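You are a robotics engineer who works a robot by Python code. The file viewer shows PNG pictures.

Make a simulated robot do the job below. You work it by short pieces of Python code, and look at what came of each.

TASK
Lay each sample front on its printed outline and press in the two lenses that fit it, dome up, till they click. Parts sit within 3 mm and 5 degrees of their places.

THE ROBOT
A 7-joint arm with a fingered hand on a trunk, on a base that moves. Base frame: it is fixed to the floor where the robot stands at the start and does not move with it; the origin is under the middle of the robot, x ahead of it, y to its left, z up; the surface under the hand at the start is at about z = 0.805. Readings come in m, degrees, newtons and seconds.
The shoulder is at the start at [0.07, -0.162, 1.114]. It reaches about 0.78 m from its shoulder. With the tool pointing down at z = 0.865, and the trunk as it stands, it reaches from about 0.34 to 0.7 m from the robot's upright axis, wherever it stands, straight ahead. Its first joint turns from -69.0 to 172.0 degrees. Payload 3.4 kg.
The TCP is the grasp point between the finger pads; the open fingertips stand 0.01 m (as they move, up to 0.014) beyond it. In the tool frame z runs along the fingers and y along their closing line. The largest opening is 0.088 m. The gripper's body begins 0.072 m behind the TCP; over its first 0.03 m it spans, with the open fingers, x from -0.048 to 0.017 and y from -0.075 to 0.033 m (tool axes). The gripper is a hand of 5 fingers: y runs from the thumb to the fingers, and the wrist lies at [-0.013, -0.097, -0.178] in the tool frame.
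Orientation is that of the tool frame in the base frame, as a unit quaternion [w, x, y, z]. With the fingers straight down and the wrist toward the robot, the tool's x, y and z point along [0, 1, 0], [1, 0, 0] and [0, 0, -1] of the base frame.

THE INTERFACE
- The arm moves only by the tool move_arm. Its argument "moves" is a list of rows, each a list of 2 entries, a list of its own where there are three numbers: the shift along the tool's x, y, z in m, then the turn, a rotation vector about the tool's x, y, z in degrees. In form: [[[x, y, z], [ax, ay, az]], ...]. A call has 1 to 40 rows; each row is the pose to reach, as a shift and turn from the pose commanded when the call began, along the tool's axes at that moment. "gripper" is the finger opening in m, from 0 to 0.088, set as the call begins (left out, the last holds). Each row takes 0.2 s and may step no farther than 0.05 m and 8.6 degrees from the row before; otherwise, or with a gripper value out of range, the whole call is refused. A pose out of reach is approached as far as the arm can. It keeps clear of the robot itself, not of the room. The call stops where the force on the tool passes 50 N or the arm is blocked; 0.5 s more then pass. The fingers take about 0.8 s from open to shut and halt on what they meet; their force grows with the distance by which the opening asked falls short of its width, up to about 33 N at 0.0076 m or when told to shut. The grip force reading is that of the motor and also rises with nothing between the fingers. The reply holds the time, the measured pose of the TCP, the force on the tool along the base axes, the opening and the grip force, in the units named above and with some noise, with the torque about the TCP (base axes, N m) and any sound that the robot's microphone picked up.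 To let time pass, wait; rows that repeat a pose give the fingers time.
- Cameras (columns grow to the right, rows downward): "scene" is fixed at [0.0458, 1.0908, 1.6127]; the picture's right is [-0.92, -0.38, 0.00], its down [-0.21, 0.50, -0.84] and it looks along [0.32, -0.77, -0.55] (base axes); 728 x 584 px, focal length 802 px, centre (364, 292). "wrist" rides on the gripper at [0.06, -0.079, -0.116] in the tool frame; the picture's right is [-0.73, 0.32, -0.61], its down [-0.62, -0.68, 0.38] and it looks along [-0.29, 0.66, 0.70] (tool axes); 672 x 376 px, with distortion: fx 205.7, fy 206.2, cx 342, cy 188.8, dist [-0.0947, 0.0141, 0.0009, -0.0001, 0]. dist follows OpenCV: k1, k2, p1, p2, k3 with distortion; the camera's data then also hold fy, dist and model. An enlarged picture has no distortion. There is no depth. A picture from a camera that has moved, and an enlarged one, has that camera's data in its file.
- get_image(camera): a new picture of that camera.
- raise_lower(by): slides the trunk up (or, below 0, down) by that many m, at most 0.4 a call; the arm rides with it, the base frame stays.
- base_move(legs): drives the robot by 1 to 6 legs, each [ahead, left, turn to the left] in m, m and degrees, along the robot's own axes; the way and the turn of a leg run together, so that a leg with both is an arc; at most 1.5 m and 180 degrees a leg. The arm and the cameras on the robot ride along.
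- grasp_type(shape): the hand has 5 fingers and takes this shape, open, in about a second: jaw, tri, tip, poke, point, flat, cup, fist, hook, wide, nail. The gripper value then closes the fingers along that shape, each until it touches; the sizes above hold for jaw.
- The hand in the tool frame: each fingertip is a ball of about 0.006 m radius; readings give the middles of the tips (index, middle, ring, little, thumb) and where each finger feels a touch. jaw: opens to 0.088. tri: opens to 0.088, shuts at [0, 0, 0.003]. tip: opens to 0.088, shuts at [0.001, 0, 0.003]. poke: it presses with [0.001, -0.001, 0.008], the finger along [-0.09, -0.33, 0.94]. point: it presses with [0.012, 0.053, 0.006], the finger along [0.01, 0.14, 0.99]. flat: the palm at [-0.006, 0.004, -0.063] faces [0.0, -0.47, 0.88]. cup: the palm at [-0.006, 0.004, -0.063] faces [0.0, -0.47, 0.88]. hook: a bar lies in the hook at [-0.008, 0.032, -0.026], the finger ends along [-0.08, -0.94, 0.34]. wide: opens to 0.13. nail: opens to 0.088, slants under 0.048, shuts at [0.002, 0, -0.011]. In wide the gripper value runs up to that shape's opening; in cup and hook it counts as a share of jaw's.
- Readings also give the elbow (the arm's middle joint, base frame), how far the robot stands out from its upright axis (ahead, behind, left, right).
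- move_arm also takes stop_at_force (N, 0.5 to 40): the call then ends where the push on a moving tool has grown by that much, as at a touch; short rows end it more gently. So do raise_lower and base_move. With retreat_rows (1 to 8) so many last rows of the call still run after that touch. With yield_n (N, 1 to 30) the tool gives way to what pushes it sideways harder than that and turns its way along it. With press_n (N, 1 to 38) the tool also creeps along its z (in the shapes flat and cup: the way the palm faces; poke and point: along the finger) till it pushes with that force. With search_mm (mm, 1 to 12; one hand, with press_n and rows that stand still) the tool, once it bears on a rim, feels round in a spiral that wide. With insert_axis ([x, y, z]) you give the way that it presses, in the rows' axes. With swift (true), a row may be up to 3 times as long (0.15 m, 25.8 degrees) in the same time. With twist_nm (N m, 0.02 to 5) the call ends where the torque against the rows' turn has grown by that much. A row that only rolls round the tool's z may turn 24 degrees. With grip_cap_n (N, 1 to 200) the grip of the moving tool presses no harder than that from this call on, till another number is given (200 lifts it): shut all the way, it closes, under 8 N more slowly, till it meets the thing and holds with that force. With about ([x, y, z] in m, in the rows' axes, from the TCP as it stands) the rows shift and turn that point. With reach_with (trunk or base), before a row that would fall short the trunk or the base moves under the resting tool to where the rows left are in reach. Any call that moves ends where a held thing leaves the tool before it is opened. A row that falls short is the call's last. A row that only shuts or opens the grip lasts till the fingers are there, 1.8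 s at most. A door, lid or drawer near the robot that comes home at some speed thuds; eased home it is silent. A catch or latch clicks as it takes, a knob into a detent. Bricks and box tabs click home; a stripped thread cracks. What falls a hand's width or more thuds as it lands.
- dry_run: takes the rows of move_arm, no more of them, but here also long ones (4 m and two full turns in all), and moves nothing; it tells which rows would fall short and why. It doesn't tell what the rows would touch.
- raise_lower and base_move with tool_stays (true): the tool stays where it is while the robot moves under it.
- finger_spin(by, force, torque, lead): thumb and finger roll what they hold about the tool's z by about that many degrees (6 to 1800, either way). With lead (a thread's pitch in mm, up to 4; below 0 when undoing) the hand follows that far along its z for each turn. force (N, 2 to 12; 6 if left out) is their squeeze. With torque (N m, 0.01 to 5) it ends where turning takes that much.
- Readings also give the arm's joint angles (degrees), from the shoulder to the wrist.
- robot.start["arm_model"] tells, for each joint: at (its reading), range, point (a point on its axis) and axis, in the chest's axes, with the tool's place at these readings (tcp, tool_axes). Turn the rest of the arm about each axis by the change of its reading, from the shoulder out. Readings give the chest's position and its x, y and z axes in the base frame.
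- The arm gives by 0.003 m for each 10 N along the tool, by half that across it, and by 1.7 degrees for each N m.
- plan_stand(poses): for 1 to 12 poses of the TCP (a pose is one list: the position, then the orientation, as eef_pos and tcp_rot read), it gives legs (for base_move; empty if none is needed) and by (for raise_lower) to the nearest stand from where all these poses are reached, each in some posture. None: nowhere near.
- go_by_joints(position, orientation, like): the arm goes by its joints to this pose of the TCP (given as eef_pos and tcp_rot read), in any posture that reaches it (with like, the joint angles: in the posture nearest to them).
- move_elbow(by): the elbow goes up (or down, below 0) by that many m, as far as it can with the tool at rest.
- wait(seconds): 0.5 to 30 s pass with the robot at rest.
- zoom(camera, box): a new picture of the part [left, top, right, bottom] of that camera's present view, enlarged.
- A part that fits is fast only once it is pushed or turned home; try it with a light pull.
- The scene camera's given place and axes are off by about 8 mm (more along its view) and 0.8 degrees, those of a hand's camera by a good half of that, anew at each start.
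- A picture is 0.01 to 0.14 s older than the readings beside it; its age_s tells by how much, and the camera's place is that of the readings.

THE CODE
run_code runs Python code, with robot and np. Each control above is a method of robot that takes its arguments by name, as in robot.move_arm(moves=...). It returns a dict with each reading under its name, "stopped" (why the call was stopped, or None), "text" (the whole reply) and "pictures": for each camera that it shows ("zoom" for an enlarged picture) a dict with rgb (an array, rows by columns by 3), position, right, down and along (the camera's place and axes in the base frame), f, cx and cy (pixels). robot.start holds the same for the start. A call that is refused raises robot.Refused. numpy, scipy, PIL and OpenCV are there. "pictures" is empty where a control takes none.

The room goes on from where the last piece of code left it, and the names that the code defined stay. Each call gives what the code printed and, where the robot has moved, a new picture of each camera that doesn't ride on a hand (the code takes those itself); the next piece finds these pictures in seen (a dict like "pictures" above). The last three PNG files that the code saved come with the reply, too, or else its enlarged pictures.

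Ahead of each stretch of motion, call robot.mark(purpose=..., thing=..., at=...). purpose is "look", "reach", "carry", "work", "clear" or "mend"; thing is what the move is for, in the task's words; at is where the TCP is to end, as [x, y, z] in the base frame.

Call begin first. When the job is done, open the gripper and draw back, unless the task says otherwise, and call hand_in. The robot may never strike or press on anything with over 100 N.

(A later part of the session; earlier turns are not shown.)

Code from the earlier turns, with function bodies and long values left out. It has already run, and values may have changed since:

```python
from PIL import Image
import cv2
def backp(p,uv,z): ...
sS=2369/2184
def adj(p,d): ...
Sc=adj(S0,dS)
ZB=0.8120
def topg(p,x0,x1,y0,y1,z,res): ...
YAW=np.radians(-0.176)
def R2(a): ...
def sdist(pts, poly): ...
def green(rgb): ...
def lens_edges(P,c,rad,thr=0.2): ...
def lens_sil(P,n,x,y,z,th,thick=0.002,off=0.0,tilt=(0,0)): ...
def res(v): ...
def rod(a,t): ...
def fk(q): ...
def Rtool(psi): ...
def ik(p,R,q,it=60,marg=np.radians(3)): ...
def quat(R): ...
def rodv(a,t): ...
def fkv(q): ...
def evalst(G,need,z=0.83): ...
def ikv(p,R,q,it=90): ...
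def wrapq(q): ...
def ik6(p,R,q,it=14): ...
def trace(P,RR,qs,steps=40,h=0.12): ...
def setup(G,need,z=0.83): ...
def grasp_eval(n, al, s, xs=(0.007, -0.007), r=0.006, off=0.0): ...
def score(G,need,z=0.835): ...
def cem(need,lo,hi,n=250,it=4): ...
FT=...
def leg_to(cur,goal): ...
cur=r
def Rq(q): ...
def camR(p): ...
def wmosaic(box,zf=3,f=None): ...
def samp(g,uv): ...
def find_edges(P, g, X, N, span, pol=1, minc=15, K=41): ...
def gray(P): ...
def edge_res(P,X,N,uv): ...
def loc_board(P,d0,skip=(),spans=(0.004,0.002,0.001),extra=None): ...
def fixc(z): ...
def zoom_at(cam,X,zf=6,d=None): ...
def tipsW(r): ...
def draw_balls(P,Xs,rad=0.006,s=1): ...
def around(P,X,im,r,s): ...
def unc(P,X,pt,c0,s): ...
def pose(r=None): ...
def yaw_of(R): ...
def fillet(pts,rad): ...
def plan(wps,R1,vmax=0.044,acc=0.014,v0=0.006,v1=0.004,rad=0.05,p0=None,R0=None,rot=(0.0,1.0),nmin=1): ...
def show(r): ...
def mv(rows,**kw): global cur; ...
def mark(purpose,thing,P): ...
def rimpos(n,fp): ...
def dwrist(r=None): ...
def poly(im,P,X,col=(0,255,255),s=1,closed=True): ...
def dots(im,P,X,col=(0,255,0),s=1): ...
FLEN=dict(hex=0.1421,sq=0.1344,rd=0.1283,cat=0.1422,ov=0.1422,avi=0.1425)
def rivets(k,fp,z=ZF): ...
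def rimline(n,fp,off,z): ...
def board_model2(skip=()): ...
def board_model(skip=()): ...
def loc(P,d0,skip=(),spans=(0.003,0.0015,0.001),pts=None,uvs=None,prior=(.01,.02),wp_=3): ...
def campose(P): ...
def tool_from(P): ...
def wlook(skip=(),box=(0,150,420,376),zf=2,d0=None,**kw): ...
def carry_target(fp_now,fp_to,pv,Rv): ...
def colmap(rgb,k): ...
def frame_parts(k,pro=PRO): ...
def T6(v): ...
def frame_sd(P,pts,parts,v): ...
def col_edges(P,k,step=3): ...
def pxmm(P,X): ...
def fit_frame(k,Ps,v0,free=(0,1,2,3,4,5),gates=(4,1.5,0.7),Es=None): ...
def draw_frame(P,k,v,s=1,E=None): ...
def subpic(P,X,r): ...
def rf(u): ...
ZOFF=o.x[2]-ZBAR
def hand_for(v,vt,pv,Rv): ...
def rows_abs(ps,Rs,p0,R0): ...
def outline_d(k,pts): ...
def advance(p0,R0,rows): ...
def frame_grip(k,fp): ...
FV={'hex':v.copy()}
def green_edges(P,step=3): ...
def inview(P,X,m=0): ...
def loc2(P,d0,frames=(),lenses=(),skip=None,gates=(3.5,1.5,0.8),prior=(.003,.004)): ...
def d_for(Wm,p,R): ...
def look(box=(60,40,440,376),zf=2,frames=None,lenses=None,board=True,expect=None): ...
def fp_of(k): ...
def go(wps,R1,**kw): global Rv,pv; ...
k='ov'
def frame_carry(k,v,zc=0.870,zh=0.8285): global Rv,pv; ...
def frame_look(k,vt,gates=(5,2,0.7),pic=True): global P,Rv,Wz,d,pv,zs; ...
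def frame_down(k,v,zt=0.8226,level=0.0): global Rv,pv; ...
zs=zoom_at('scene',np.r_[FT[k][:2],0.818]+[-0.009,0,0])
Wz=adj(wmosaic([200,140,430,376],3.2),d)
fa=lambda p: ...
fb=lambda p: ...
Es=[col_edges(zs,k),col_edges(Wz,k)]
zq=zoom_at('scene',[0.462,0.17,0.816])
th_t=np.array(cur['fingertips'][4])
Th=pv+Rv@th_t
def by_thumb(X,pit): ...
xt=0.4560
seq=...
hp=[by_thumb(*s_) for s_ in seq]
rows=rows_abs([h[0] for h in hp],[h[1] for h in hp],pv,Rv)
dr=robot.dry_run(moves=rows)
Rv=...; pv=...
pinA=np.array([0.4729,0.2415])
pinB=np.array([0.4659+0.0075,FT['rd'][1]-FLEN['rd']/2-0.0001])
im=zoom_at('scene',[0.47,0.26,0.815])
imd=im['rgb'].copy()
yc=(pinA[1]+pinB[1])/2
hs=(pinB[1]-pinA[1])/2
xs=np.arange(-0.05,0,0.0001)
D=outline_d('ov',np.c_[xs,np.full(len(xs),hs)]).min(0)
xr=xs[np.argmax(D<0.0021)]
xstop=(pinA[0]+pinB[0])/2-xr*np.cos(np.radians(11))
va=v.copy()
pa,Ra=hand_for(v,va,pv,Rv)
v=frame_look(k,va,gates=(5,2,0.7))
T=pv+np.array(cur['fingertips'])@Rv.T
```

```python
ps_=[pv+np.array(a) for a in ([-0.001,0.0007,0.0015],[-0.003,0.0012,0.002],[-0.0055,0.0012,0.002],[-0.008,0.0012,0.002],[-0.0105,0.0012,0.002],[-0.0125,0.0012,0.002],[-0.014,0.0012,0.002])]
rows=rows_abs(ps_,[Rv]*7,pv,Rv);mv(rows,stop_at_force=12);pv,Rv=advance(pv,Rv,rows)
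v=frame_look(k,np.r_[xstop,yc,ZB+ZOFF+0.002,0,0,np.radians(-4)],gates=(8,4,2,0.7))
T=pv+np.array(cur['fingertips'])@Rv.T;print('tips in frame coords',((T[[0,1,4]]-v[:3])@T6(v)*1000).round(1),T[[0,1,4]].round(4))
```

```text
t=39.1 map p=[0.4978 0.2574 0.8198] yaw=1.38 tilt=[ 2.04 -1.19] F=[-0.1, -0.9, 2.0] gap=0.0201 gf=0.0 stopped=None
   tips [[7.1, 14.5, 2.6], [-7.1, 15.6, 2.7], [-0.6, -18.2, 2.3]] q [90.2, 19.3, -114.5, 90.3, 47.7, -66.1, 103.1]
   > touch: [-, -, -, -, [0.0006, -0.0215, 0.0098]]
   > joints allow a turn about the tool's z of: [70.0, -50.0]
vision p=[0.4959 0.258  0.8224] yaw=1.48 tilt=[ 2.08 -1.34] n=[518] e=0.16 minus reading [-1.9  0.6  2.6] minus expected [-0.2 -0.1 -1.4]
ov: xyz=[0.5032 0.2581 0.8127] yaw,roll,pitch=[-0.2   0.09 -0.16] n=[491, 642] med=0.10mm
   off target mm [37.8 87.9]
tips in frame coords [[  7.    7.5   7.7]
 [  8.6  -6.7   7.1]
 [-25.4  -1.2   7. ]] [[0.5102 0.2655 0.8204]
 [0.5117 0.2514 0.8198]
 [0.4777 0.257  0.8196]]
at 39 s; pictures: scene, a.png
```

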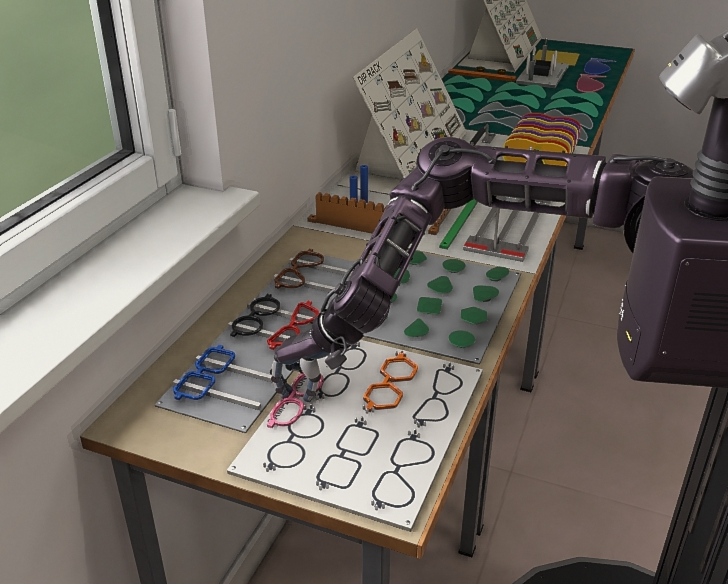

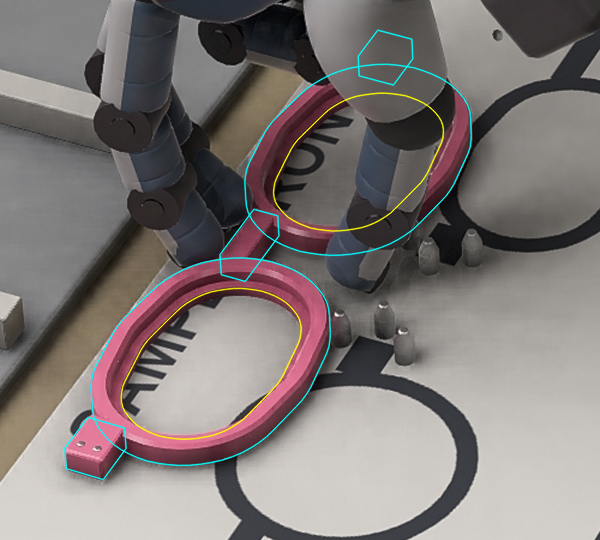

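```python
FV[k]=v.copy()
g=rimpos('ovR',fp_of(k))+[0.0,0.0015]
R1=rod([0,1,0],np.radians(0.8))@Rtool(v[3])
tg=np.array([g[0],g[1],0.8225]);mark('mend','oval sample front',tg)
go([pv+[0,0.001,0.017],[g[0],g[1],0.839],tg],R1,v0=0.005,acc=0.006,v1=0.002,rad=0.008,rot=(0.1,0.7),gripper=0.053)
P,d,pv,Rv=look(box=(80,100,480,376),expect=(pv,Rv),frames=['hex','sq'])
T=pv+np.array(cur['fingertips'])@Rv.T;print('tips in frame coords',((T[[0,1,4]]-v[:3])@T6(v)*1000).round(1),T[[0,1,4]].round(4))
```

```text
t=40.9 map p=[0.4946 0.2254 0.8206] yaw=-0.24 tilt=[-0.4   0.73] F=[0.5, -0.5, -1.1] gap=0.0529 gf=0.1 stopped=None
   tips [[6.9, 31.4, 4.1], [-6.7, 32.6, 2.6], [-0.5, -32.7, 2.2]] q [91.8, 23.2, -115.8, 93.4, 50.4, -67.3, 101.4]
   > joints allow a turn about the tool's z of: [70.0, -50.0]
vision p=[0.4942 0.2246 0.8218] yaw=-0.12 tilt=[-0.42  0.79] n=[134, 44, 620] e=0.19 minus reading [-0.4 -0.8  1.2] minus expected [ 0.6  0.3 -0.7]
tips in frame coords [[ 22.5 -26.7   4.6]
 [ 23.7 -40.2   6.2]
 [-41.6 -34.1   7.6]] [[0.5255 0.2314 0.8172]
 [0.5267 0.2178 0.8188]
 [0.4615 0.2241 0.8201]]
at 41 s; pictures: scene, 239_zoom.png, 240_zoom.png, 241_zoom.png
```

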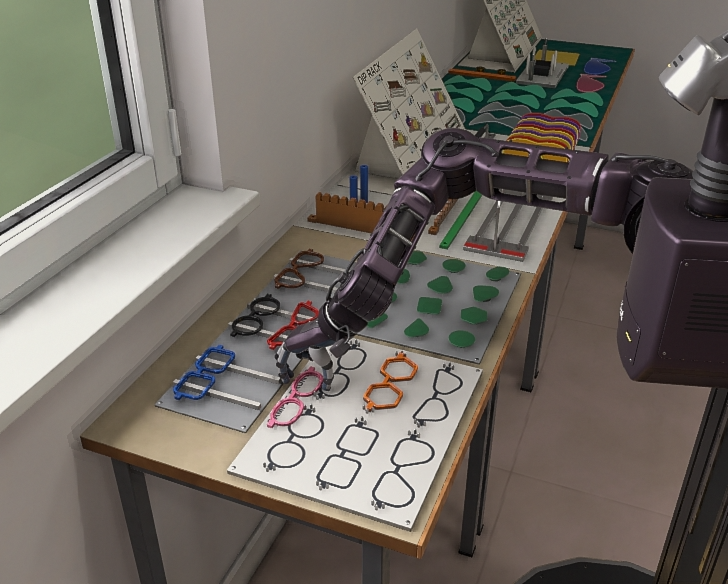

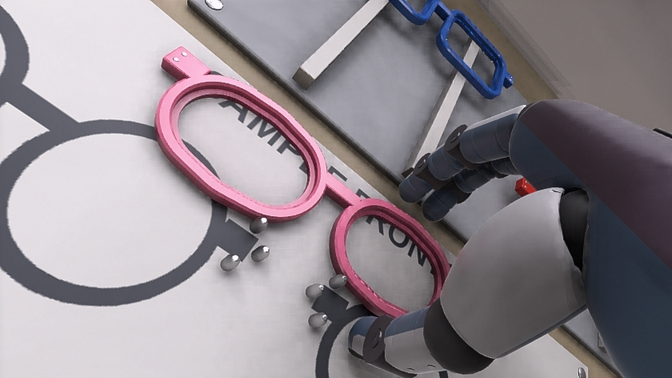

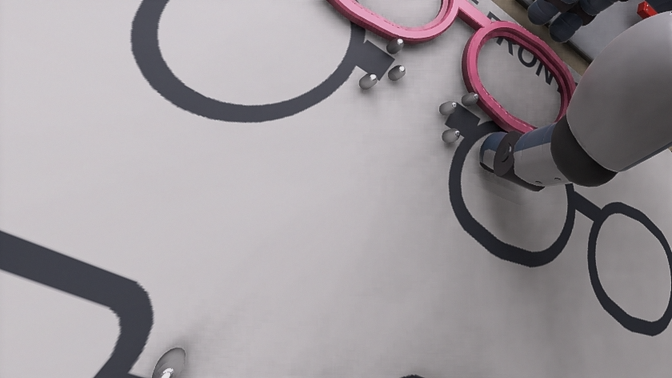

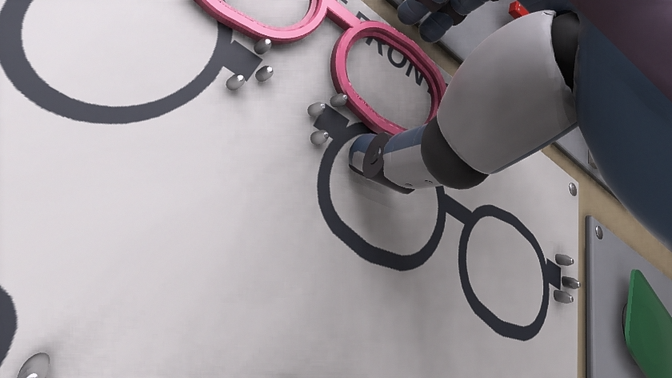

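```python
rows=rows_abs([pv+[-0.0003,0,-0.0008]]*5,[Rv]*5,pv,Rv);mv(rows,gripper=0.0,grip_cap_n=4);pv,Rv=advance(pv,Rv,rows)
def tipsnow():
    dr=robot.dry_run(moves=[[[0,0,0],[0,0,0]]]);t=np.array(dr['fingertips at the last pose, as now bent (base frame)']);return t
v=frame_look(k,v,gates=(3,1.5,0.7))
T=pv+np.array(cur['fingertips'])@Rv.T;print('tips in frame coords',((T[[0,1,4]]-v[:3])@T6(v)*1000).round(1),T[[0,1,4]].round(4));print(tipsnow()[[0,1,4]])
```

```text
t=42.5 map p=[0.4944 0.2258 0.8202] yaw=-0.16 tilt=[-0.32  0.81] F=[2.5, -0.9, 1.3] gap=0.0384 gf=3.8 stopped=None
   tips [[6.6, 23.6, 2.8], [-7.0, 25.9, 3.2], [-0.2, -26.7, 1.5]] q [91.7, 23.1, -115.8, 93.4, 50.3, -67.4, 101.5]
   > mean force: [2.0, 0.27, 1.75]
   > touch: [[0.0062, 0.0218, 0.0039], [-0.0037, 0.0245, 0.0076], -, -, [0.0009, -0.0232, 0.0052]]
   > joints allow a turn about the tool's z of: [70.0, -50.0]
vision p=[0.494  0.225  0.8214] yaw=-0.13 tilt=[-0.4  0.7] n=[44, 631] e=0.16 minus reading [-0.4 -0.8  1.2] minus expected [0.1 0.4 0.4]
ov: xyz=[0.5035 0.2577 0.8127] yaw,roll,pitch=[ 0.08  0.14 -0.3 ] n=[538, 556] med=0.09mm
   off target mm [38.1 87.5]
tips in frame coords [[ 14.  -26.2   5.6]
 [ 16.3 -39.8   5.3]
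 [-36.3 -32.8   7.8]] [[0.5175 0.2315 0.8182]
 [0.5198 0.2179 0.8179]
 [0.4672 0.2248 0.8202]]
[[0.52  0.235 0.813]
 [0.522 0.221 0.813]
 [0.47  0.228 0.815]]
at 43 s; pictures: scene, a.png
```

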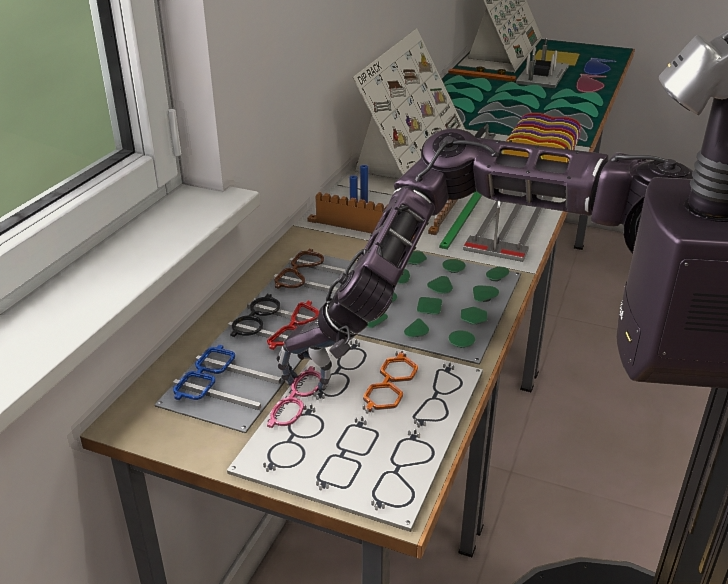

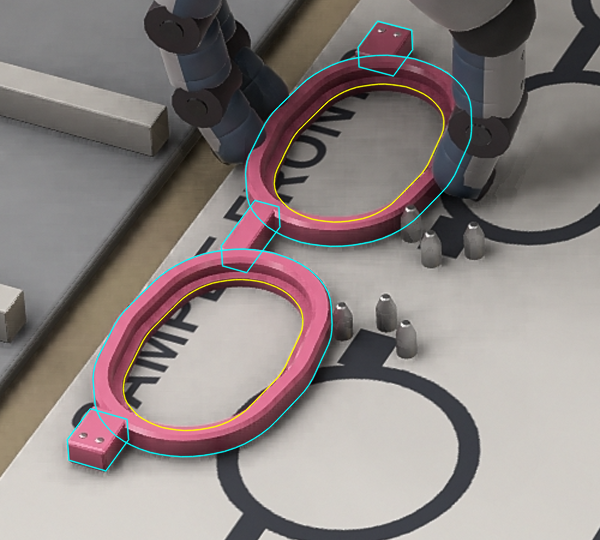

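```python
Fm=(T[0]+T[1])/2;D=rod([0,1,0],np.radians(-2.0));p1=Fm+D@(pv-Fm)+[0,0,0.0003];R1=D@Rv
ps_=[p1,p1,p1,p1+[0.0005,0,0.002],p1+[0.001,0,0.006],p1+[0.001,0,0.012],p1+[0.001,0,0.016]]
rows=rows_abs(ps_,[R1]*7,pv,Rv);mv(rows);pv,Rv=advance(pv,Rv,rows)
vt=v.copy();vt[2]+=0.014;v=frame_look(k,vt,gates=(10,6,3,1.5,0.7))
T=pv+np.array(cur['fingertips'])@Rv.T;print('tips in frame coords',((T[[0,1,4]]-v[:3])@T6(v)*1000).round(1),T[[0,1,4]].round(4))
```

```text
t=44.5 map p=[0.4971 0.2238 0.8302] yaw=-0.32 tilt=[-0.  -1.3] F=[3.8, -1.3, 1.5] gap=0.0287 gf=3.8 stopped=stopped in row 7: the held thing left the tool; the commanded pose is now the measured one
   tips [[7.0, 20.2, 3.4], [-6.6, 19.6, 3.2], [0.8, -16.0, 0.6]] q [92.5, 23.8, -115.3, 95.5, 48.3, -69.0, 103.0]
   > touch: [[0.0074, 0.0164, 0.0036], [-0.006, 0.0169, 0.0041], -, -, -]
   > joints allow a turn about the tool's z of: [70.0, -50.0]
   > stopped in row 7: the held thing left the tool; the commanded pose is now the measured one
vision p=[0.4957 0.2241 0.8323] yaw=-0.24 tilt=[-0.1  -1.46] n=[63, 763] e=0.16 minus reading [-1.4  0.3  2. ] minus expected [ 0.9 -0.9 -4.5]
ov: xyz=[0.5037 0.2561 0.8218] yaw,roll,pitch=[ -3.41  -0.92 -17.88] n=[603, 687] med=0.13mm
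   off target mm [38.3 85.9]
tips in frame coords [[ 15.5 -24.3   3. ]
 [ 15.7 -38.    3.2]
 [-18.1 -32.4  15.9]] [[0.516  0.231  0.8294]
 [0.5154 0.2174 0.8296]
 [0.4798 0.225  0.8313]]
at 48 s; pictures: scene, a.png
```

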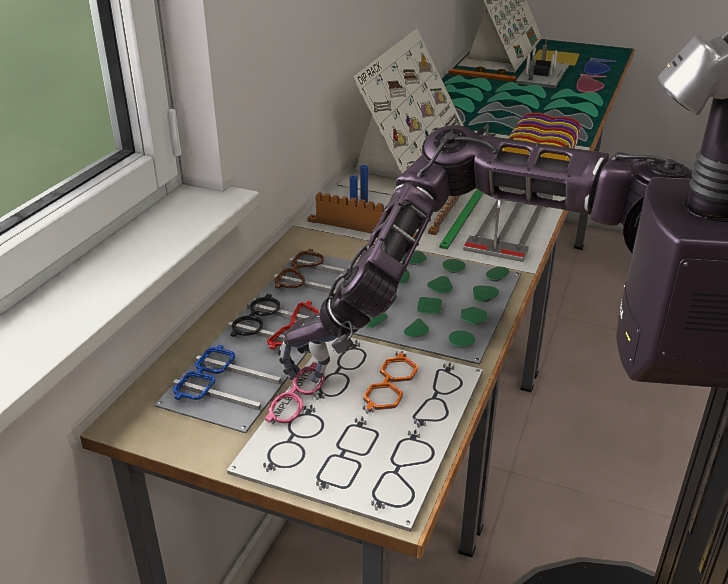

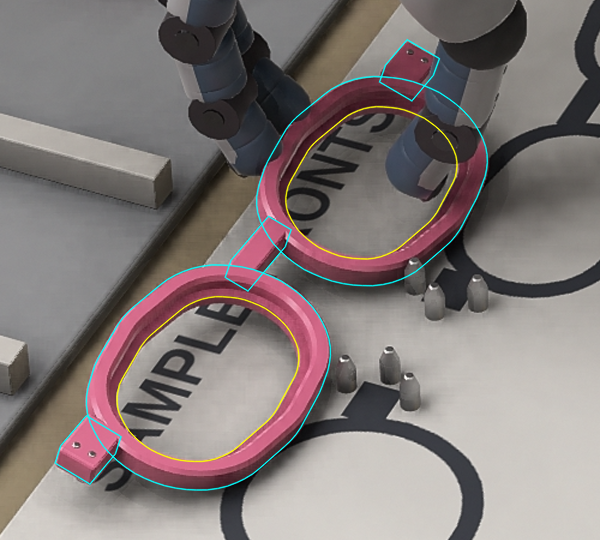

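```python
tn=tipsnow();print(tn[[0,1,4]],cur['eef_pos'])
imb,fb=topg(Sc,0.44,0.56,0.02,0.30,ZB,0.0002)
for x_ in np.arange(0.45,0.56,0.01): cv2.putText(imb,f'{x_:.2f}',(0,int((0.56-x_)/0.0002)+4),0,0.45,(255,0,0));cv2.line(imb,(40,int((0.56-x_)/0.0002)),(70,int((0.56-x_)/0.0002)),(255,0,0))
for y_ in np.arange(0.04,0.30,0.02): cv2.putText(imb,f'{y_:.2f}',(int((0.30-y_)/0.0002)-15,595),0,0.45,(255,0,0));cv2.line(imb,(int((0.30-y_)/0.0002),560),(int((0.30-y_)/0.0002),580),(255,0,0))
Image.fromarray(imb).save('a.png')
for a in ((1053,540),(483,1298),(1895,744),(1500,1620)): print(backp(Sc,np.array(a)*sS,ZB).round(4))
for a in ((1111,522),(1441,80)): print(backp(Sc,np.array(a)*sS,0.809).round(4))
```

```text
[[0.516 0.235 0.824]
 [0.517 0.221 0.825]
 [0.481 0.229 0.827]] [0.4988, 0.2264, 0.8286]
[[0.5177 0.0818 0.812 ]]
[[0.5184 0.4278 0.812 ]]
[[0.2504 0.0825 0.812 ]]
[[0.251  0.4288 0.812 ]]
[[0.5066 0.0625 0.809 ]]
[[ 0.5047 -0.2356  0.809 ]]
at 50 s; pictures: scene, a.png
```

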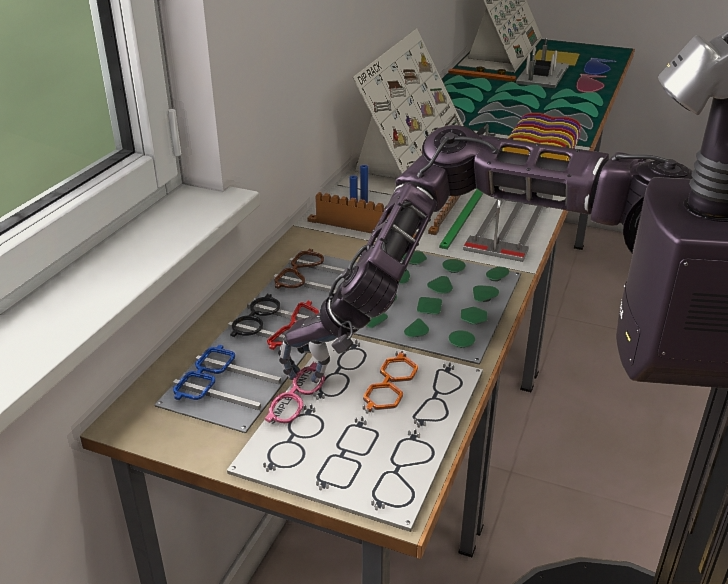

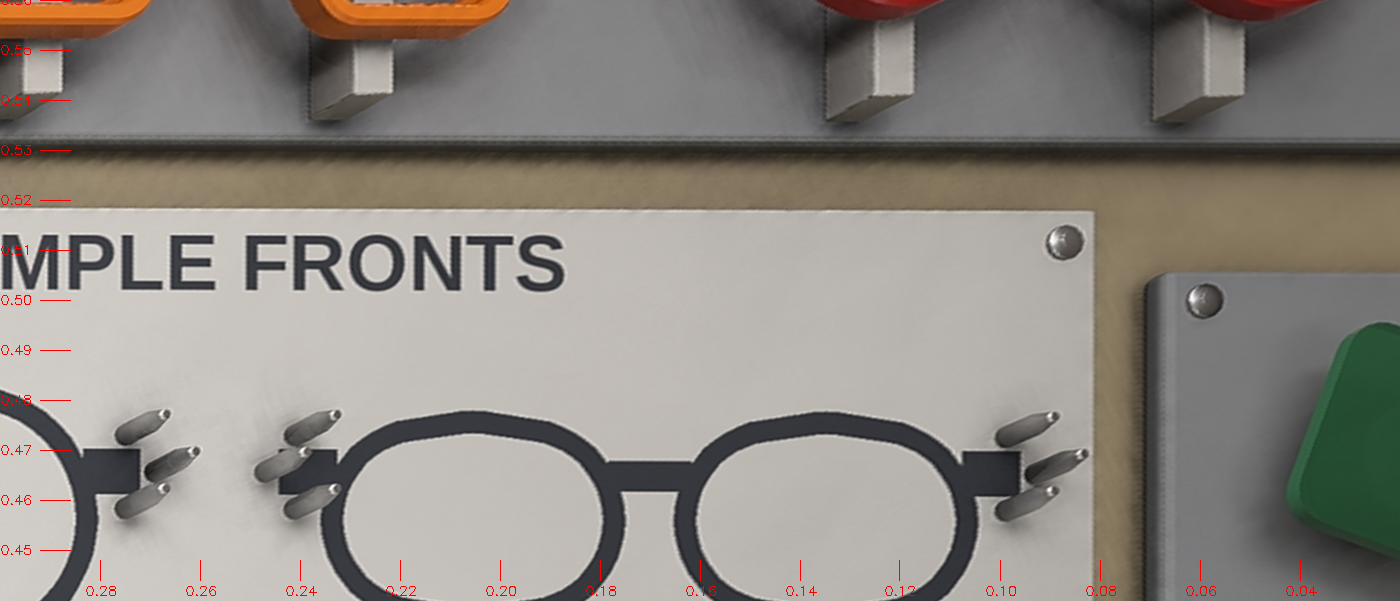

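```python
P,d,pv,Rv=look(box=(80,100,480,376),expect=(pv,Rv),frames=['hex','sq'])
R1=rod([0,1,0],np.radians(-1.0))@Rtool(YAW)
tg=np.array([0.5108,0.2215,0.8232]);mark('mend','oval sample front',[0.509,0.056,0.823])
ps_=[pv+[0.002,0,-0.003],pv+[0.005,-0.0005,-0.006],pv+[0.009,-0.001,-0.008],tg+[-0.002,0,0.0003],tg,tg]
rows=rows_abs(ps_,[Rv]+[R1]*5,pv,Rv);mv(rows,gripper=0.016);pv,Rv=advance(pv,Rv,rows)
v=frame_look(k,np.r_[0.504,0.257,ZB+ZOFF,0,0,0],gates=(8,4,2,0.7))
T=pv+np.array(cur['fingertips'])@Rv.T;print('tips in frame coords',((T[[0,1,4]]-v[:3])@T6(v)*1000).round(1),T[[0,1,4]].round(4));print(tipsnow()[[0,1,4]])
```

```text
vision p=[0.4958 0.2241 0.8323] yaw=-0.28 tilt=[-0.07 -1.35] n=[164, 64, 796] e=0.17 minus reading [-1.3  0.3  2.1] minus expected [ 0.1 -0.   0.1]
t=55.1 map p=[0.5112 0.2221 0.8216] yaw=-0.16 tilt=[ 0.24 -0.89] F=[0.3, 0.8, 0.2] gap=0.0156 gf=0.2 stopped=None
   tips [[6.6, 13.9, 3.4], [-6.7, 14.2, 2.9], [0.2, -13.9, 3.2]] q [91.1, 23.5, -115.2, 91.3, 48.7, -66.2, 100.2]
   > joints allow a turn about the tool's z of: [70.0, -50.0]
vision p=[0.509  0.2228 0.8236] yaw=-0.02 tilt=[ 0.01 -0.99] n=[35, 576] e=0.17 minus reading [-2.2  0.7  1.9] minus expected [-1.8  1.3  0.4]
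ov: xyz=[0.5037 0.256  0.8126] yaw,roll,pitch=[-2.7   0.07 -0.34] n=[551, 667] med=0.10mm
   off target mm [38.3 85.8]
tips in frame coords [[ 20.6 -25.7   7.7]
 [ 21.5 -38.9   8.2]
 [ -6.9 -33.4   7.6]] [[0.523  0.2294 0.8204]
 [0.5233 0.2161 0.8209]
 [0.4952 0.223  0.8201]]
[[0.526 0.232 0.815]
 [0.526 0.218 0.816]
 [0.498 0.225 0.816]]
at 55 s; pictures: scene, a.png
```

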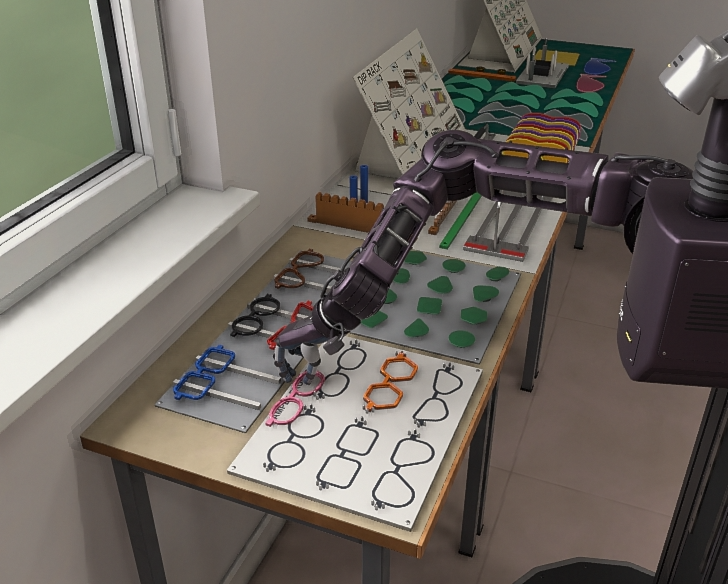

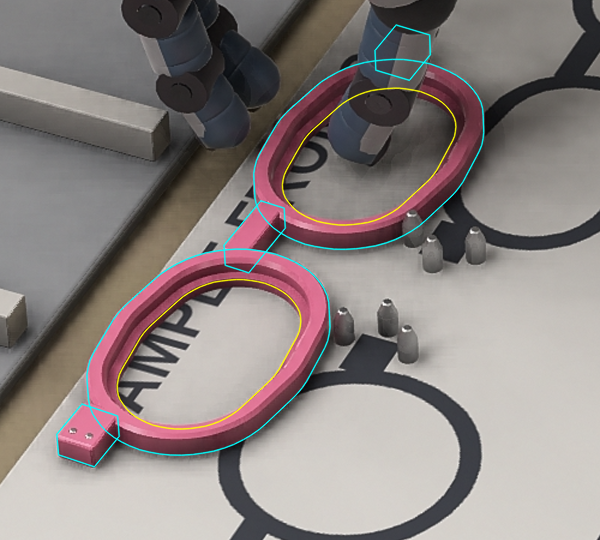

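```python
go([[0.5125,0.205,0.8238],[0.5128,0.082,0.8238],[0.5105,0.066,0.8238],[0.5095,0.0535,0.8238]],Rv,v0=0.005,acc=0.004,v1=0.003,vmax=0.02,rad=0.01,gripper=0.016)
v=frame_look(k,np.r_[0.505,0.108,ZB+ZOFF,0,0,0],gates=(8,4,2,0.7))
T=pv+np.array(cur['fingertips'])@Rv.T;print('tips in frame coords',((T[[0,1,4]]-v[:3])@T6(v)*1000).round(1),T[[0,1,4]].round(4))
```

```text
t=58.0 map p=[0.5107 0.0528 0.8214] yaw=-0.16 tilt=[ 0.16 -0.97] F=[0.1, -0.2, 0.2] gap=0.0149 gf=0.1 stopped=None
   tips [[6.6, 13.9, 3.4], [-7.3, 14.4, 4.0], [0.2, -13.9, 3.2]] q [93.9, 51.9, -119.8, 105.9, 41.3, -57.1, 91.8]
   > joints allow a turn about the tool's z of: [90.0, -40.0]
vision p=[0.5088 0.0543 0.8233] yaw=-0.03 tilt=[ 0.01 -1.15] n=[121, 90, 41, 172] e=0.24 minus reading [-1.9  1.5  1.8] minus expected [-0.7  0.8 -0.5]
ov: xyz=[0.5059 0.1092 0.8124] yaw,roll,pitch=[-2.61  0.03 -0.47] n=[514, 606] med=0.10mm
   off target mm [ 40.5 -61. ]
tips in frame coords [[ 19.2 -47.4   7.6]
 [ 20.3 -61.3   7. ]
 [ -8.3 -55.1   7.5]] [[0.5228 0.0609 0.8202]
 [0.5233 0.047  0.8196]
 [0.495  0.0545 0.8198]]
at 58 s; pictures: scene, a.png
```

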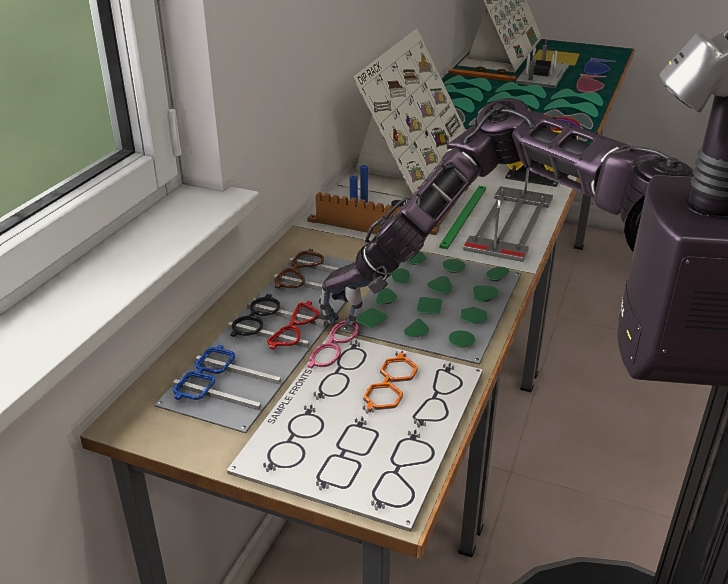

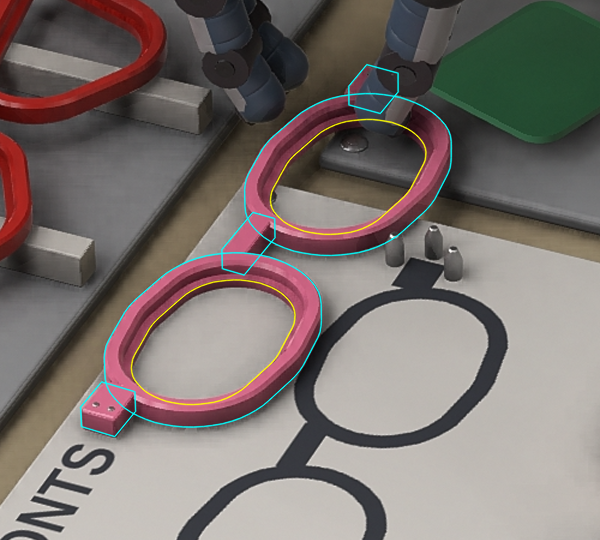

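```python
FV[k]=v.copy()
g=rimpos('ovR',fp_of(k))+[-0.0003,-0.003]
R1=rod([0,1,0],np.radians(-0.8))@Rtool(v[3])
tg=np.array([g[0],g[1],0.8186]);mark('mend','oval sample front',tg)
go([pv+[0,0.003,0.013]],Rv,v0=0.005,acc=0.003,v1=0.005)
go([[g[0],g[1],0.838],tg+[0,0,0.008],tg],R1,v0=0.006,acc=0.004,v1=0.002,rad=0.006,rot=(0,0.6),gripper=0.052)
P,d,pv,Rv=look(box=(60,100,480,376),expect=(pv,Rv),frames=['hex','cat','rd'])
T=pv+np.array(cur['fingertips'])@Rv.T;print('tips in frame coords',((T[[0,1,4]]-v[:3])@T6(v)*1000).round(1),T[[0,1,4]].round(4))
def blank(): Image.fromarray(np.zeros((8,8,3),np.uint8)).save('n.png')
blank()
```

```text
t=59.2 map p=[0.5111 0.0565 0.8334] yaw=-0.16 tilt=[ 0.08 -0.89] F=[-0.3, -0.9, 0.5] gap=0.0149 gf=0.2 stopped=None
   tips [[6.6, 13.9, 3.4], [-7.3, 14.4, 4.0], [0.2, -13.9, 3.2]] q [98.0, 51.4, -121.9, 107.0, 44.1, -57.5, 91.6]
   > joints allow a turn about the tool's z of: [90.0, -40.0]
t=60.7 map p=[0.496  0.0693 0.8182] yaw=-2.84 tilt=[-0.17 -0.48] F=[-0.4, 0.5, -0.8] gap=0.0531 gf=0.0 stopped=None
   tips [[6.6, 32.9, 3.9], [-7.4, 32.0, 3.6], [-0.4, -33.0, 3.2]] q [94.7, 49.0, -120.8, 108.6, 41.4, -62.0, 98.1]
   > joints allow a turn about the tool's z of: [90.0, -50.0]
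vision p=[0.4951 0.0711 0.8193] yaw=-2.81 tilt=[-0.13 -0.57] n=[164, 104, 72, 77, 39, 252] e=0.23 minus reading [-0.9  1.8  1.2] minus expected [ 0.5 -0.2  0.7]
tips in frame coords [[ 23.9 -32.    3.1]
 [ 23.  -46.    3.5]
 [-42.  -38.8   3.7]] [[0.5283 0.0761 0.8157]
 [0.5267 0.0621 0.8161]
 [0.4621 0.0723 0.8158]]
at 61 s; pictures: scene, n.png
```

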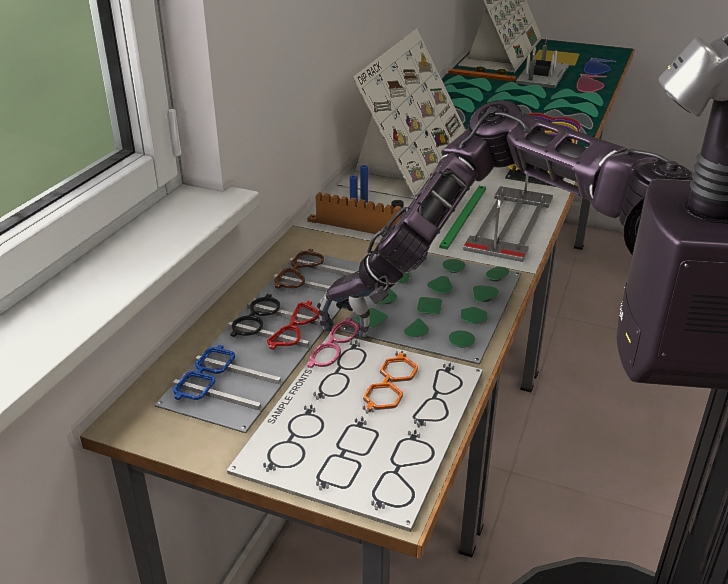

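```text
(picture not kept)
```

```python
rows=rows_abs([pv+[-0.0003,0,-0.0011]]*5,[Rv]*5,pv,Rv);mv(rows,gripper=0.0,grip_cap_n=6);pv,Rv=advance(pv,Rv,rows)
v=frame_look(k,v,gates=(3,1.5,0.7))
T=pv+np.array(cur['fingertips'])@Rv.T;print('tips in frame coords',((T[[0,1,4]]-v[:3])@T6(v)*1000).round(1),T[[0,1,4]].round(4))
```

```text
t=62.1 map p=[0.4968 0.0699 0.816 ] yaw=-2.84 tilt=[-0.17 -0.48] F=[-0.3, -0.1, 0.8] gap=0.0386 gf=5.6 stopped=None
   tips [[7.8, 25.3, 4.3], [-7.0, 24.4, 3.3], [-0.4, -27.3, 2.1]] q [94.5, 48.9, -120.8, 108.4, 41.2, -61.8, 98.2]
   > mean force: [0.11, -0.05, 0.01]
   > touch: [[0.0067, 0.0208, 0.0032], [-0.0063, 0.0198, 0.0022], -, -, [0.0015, -0.0231, 0.0019]]
   > joints allow a turn about the tool's z of: [90.0, -50.0]
vision p=[0.4954 0.0714 0.8177] yaw=-2.80 tilt=[-0.09 -0.59] n=[75, 77, 35, 240] e=0.21 minus reading [-1.4  1.5  1.7] minus expected [ 0.6  0.3 -0.6]
ov: xyz=[0.5062 0.1097 0.813 ] yaw,roll,pitch=[-3.   -0.21 -0.29] n=[520, 602] med=0.10mm
   off target mm [ 40.8 -60.5]
tips in frame coords [[ 16.5 -30.9   0.5]
 [ 15.7 -45.8   1.4]
 [-36.1 -39.3   2.4]] [[0.5211 0.0779 0.8136]
 [0.5194 0.0632 0.8146]
 [0.4681 0.0723 0.8153]]
at 62 s; pictures: scene, a.png
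```

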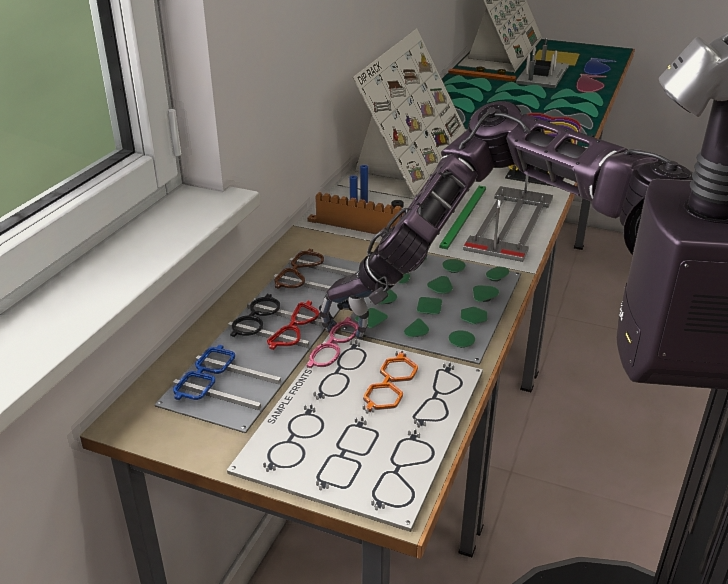

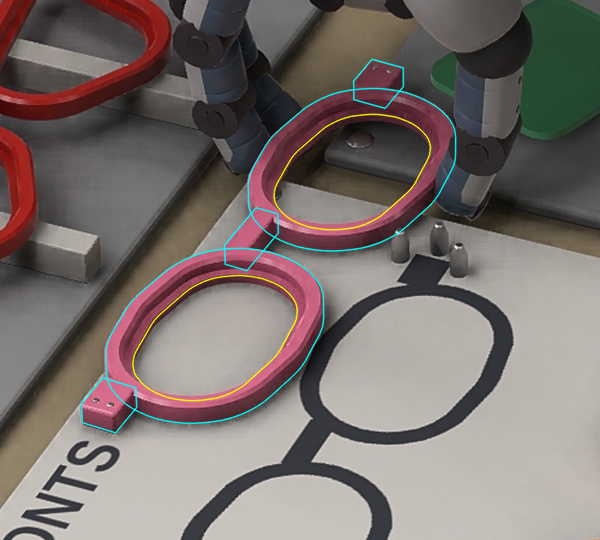

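```python
mark('carry','oval sample front',[0.4555,0.132,0.8225])
vt=frame_carry(k,v,zc=0.848,zh=0.832)
if vt is not None: v=frame_look(k,vt,gates=(8,4,2,0.7))
T=pv+np.array(cur['fingertips'])@Rv.T;print('tips in frame coords',((T[[0,1,4]]-v[:3])@T6(v)*1000).round(1))
```

```text
t=63.9 map p=[0.4571 0.129  0.8344] yaw=0.16 tilt=[-0.16  0.16] F=[-0.7, -0.2, 0.0] gap=0.0387 gf=6.5 stopped=None
   tips [[6.8, 25.1, 3.0], [-7.0, 24.4, 3.3], [-0.4, -27.3, 2.1]] q [94.7, 41.9, -118.3, 115.0, 42.6, -70.2, 103.9]
   > touch: [[0.0064, 0.0213, 0.0029], [-0.006, 0.0198, 0.0024], -, -, [-0.0007, -0.023, 0.0025]]
   > joints allow a turn about the tool's z of: [90.0, -50.0]
vision p=[0.455  0.1309 0.8365] yaw=-0.02 tilt=[-0.44  0.05] n=[666, 48, 44, 15, 28, 540] e=0.41 minus reading [-2.1  1.9  2. ] minus expected [-1.5 -0.5 -0.2]
ov: xyz=[0.4634 0.1695 0.8295] yaw,roll,pitch=[ 0.77 -3.17 -0.18] n=[598, 668] med=0.14mm
   off target mm [-2.  -0.7]
tips in frame coords [[ 16.3 -32.3   2.1]
 [ 15.4 -46.    1.1]
 [-36.2 -38.8   2.9]]
at 64 s; pictures: scene, a.png
```

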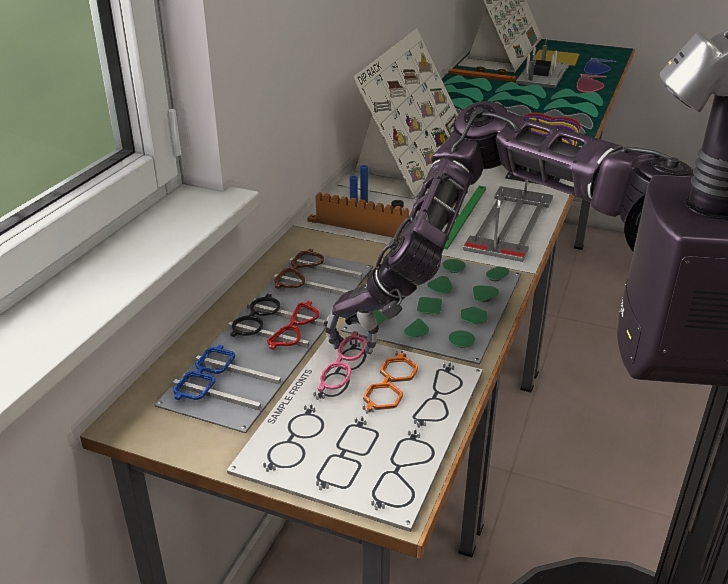

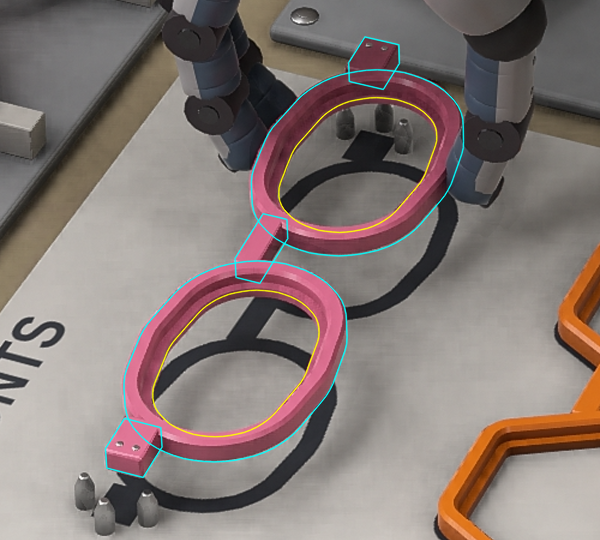

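```python
vt=frame_down(k,v,zt=0.8226)
v=frame_look(k,vt,gates=(3,1.5,0.7),pic=False)
def ends_off(k,v):
    L=FLEN[k]/2;e=np.array([[0,L,0],[0,-L,0]])@T6(v).T+v[:3];t=np.array([[0,L],[0,-L]])@R2(YAW).T+FT[k][:2]
    return np.c_[(e[:,:2]-t)*1000,(e[:,2]-ZOFF-ZB)*1000]
eo=ends_off(k,v);print(eo.round(1))
if np.abs(eo[:,:2]).max()<1.6 and eo[:,2].max()<7:
    mark('clear','oval sample front',pv+[0,0,0.025])
    mv([[[0,0,0],[0,0,0]]],gripper=0.054)
    zs=zoom_at('scene',np.r_[FT[k][:2],0.815]+[-0.009,0,0]);Wz=wmosaic([220,140,430,335],3.2);Wz=adj(Wz,d_for(Wz,pv,Rv))
    v,E=fit_frame(k,[zs,Wz],np.r_[FT[k][:2],ZB+ZOFF,YAW,0,0]);print(ends_off(k,v).round(1))
Image.fromarray(cv2.resize(zs['rgb'],None,fx=1.2,fy=1.2)[100:640,150:750]).save('a.png')
```

```text
t=65.2 map p=[0.458  0.1328 0.821 ] yaw=-0.97 tilt=[3.32 0.21] F=[-0.8, 0.0, 0.1] gap=0.0387 gf=6.5 stopped=None
   tips [[6.8, 25.1, 3.0], [-7.0, 24.4, 3.3], [-0.4, -27.3, 2.1]] q [91.7, 43.2, -117.5, 114.2, 39.3, -67.4, 106.6]
   > touch: [[0.0072, 0.0213, 0.0024], [-0.0063, 0.0194, 0.0031], -, -, [-0.0002, -0.0227, 0.0014]]
   > joints allow a turn about the tool's z of: [100.0, -50.0]
vision p=[0.4568 0.1318 0.8232] yaw=-1.28 tilt=[3.14 0.03] n=[619, 57, 25, 484] e=0.38 minus reading [-1.2 -1.   2.3] minus expected [0.4 0.4 0.6]
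ov: xyz=[0.4659 0.1707 0.8186] yaw,roll,pitch=[-0.48  0.4   0.02] n=[566, 668] med=0.11mm
   off target mm [0.5 0.5]
[[0.9 0.5 6.1]
 [0.1 0.5 5.1]]
t=66.5 map p=[0.4579 0.1328 0.821 ] yaw=-0.97 tilt=[3.49 0.21] F=[0.3, -0.1, -0.8] gap=0.0546 gf=0.2 stopped=None
   tips [[7.5, 32.5, 3.2], [-6.4, 33.3, 3.3], [-1.1, -33.6, 3.6]] q [91.7, 43.2, -117.5, 114.3, 39.3, -67.4, 106.6]
   > mean force: [-0.02, -0.07, -0.05]
   > joints allow a turn about the tool's z of: [100.0, -50.0]
ov: xyz=[0.4655 0.1708 0.8128] yaw,roll,pitch=[-0.27  0.12 -0.46] n=[519, 661] med=0.11mm
[[ 0.2  0.6 -0. ]
 [-0.   0.6 -0.3]]
at 67 s; pictures: scene, a.png
```

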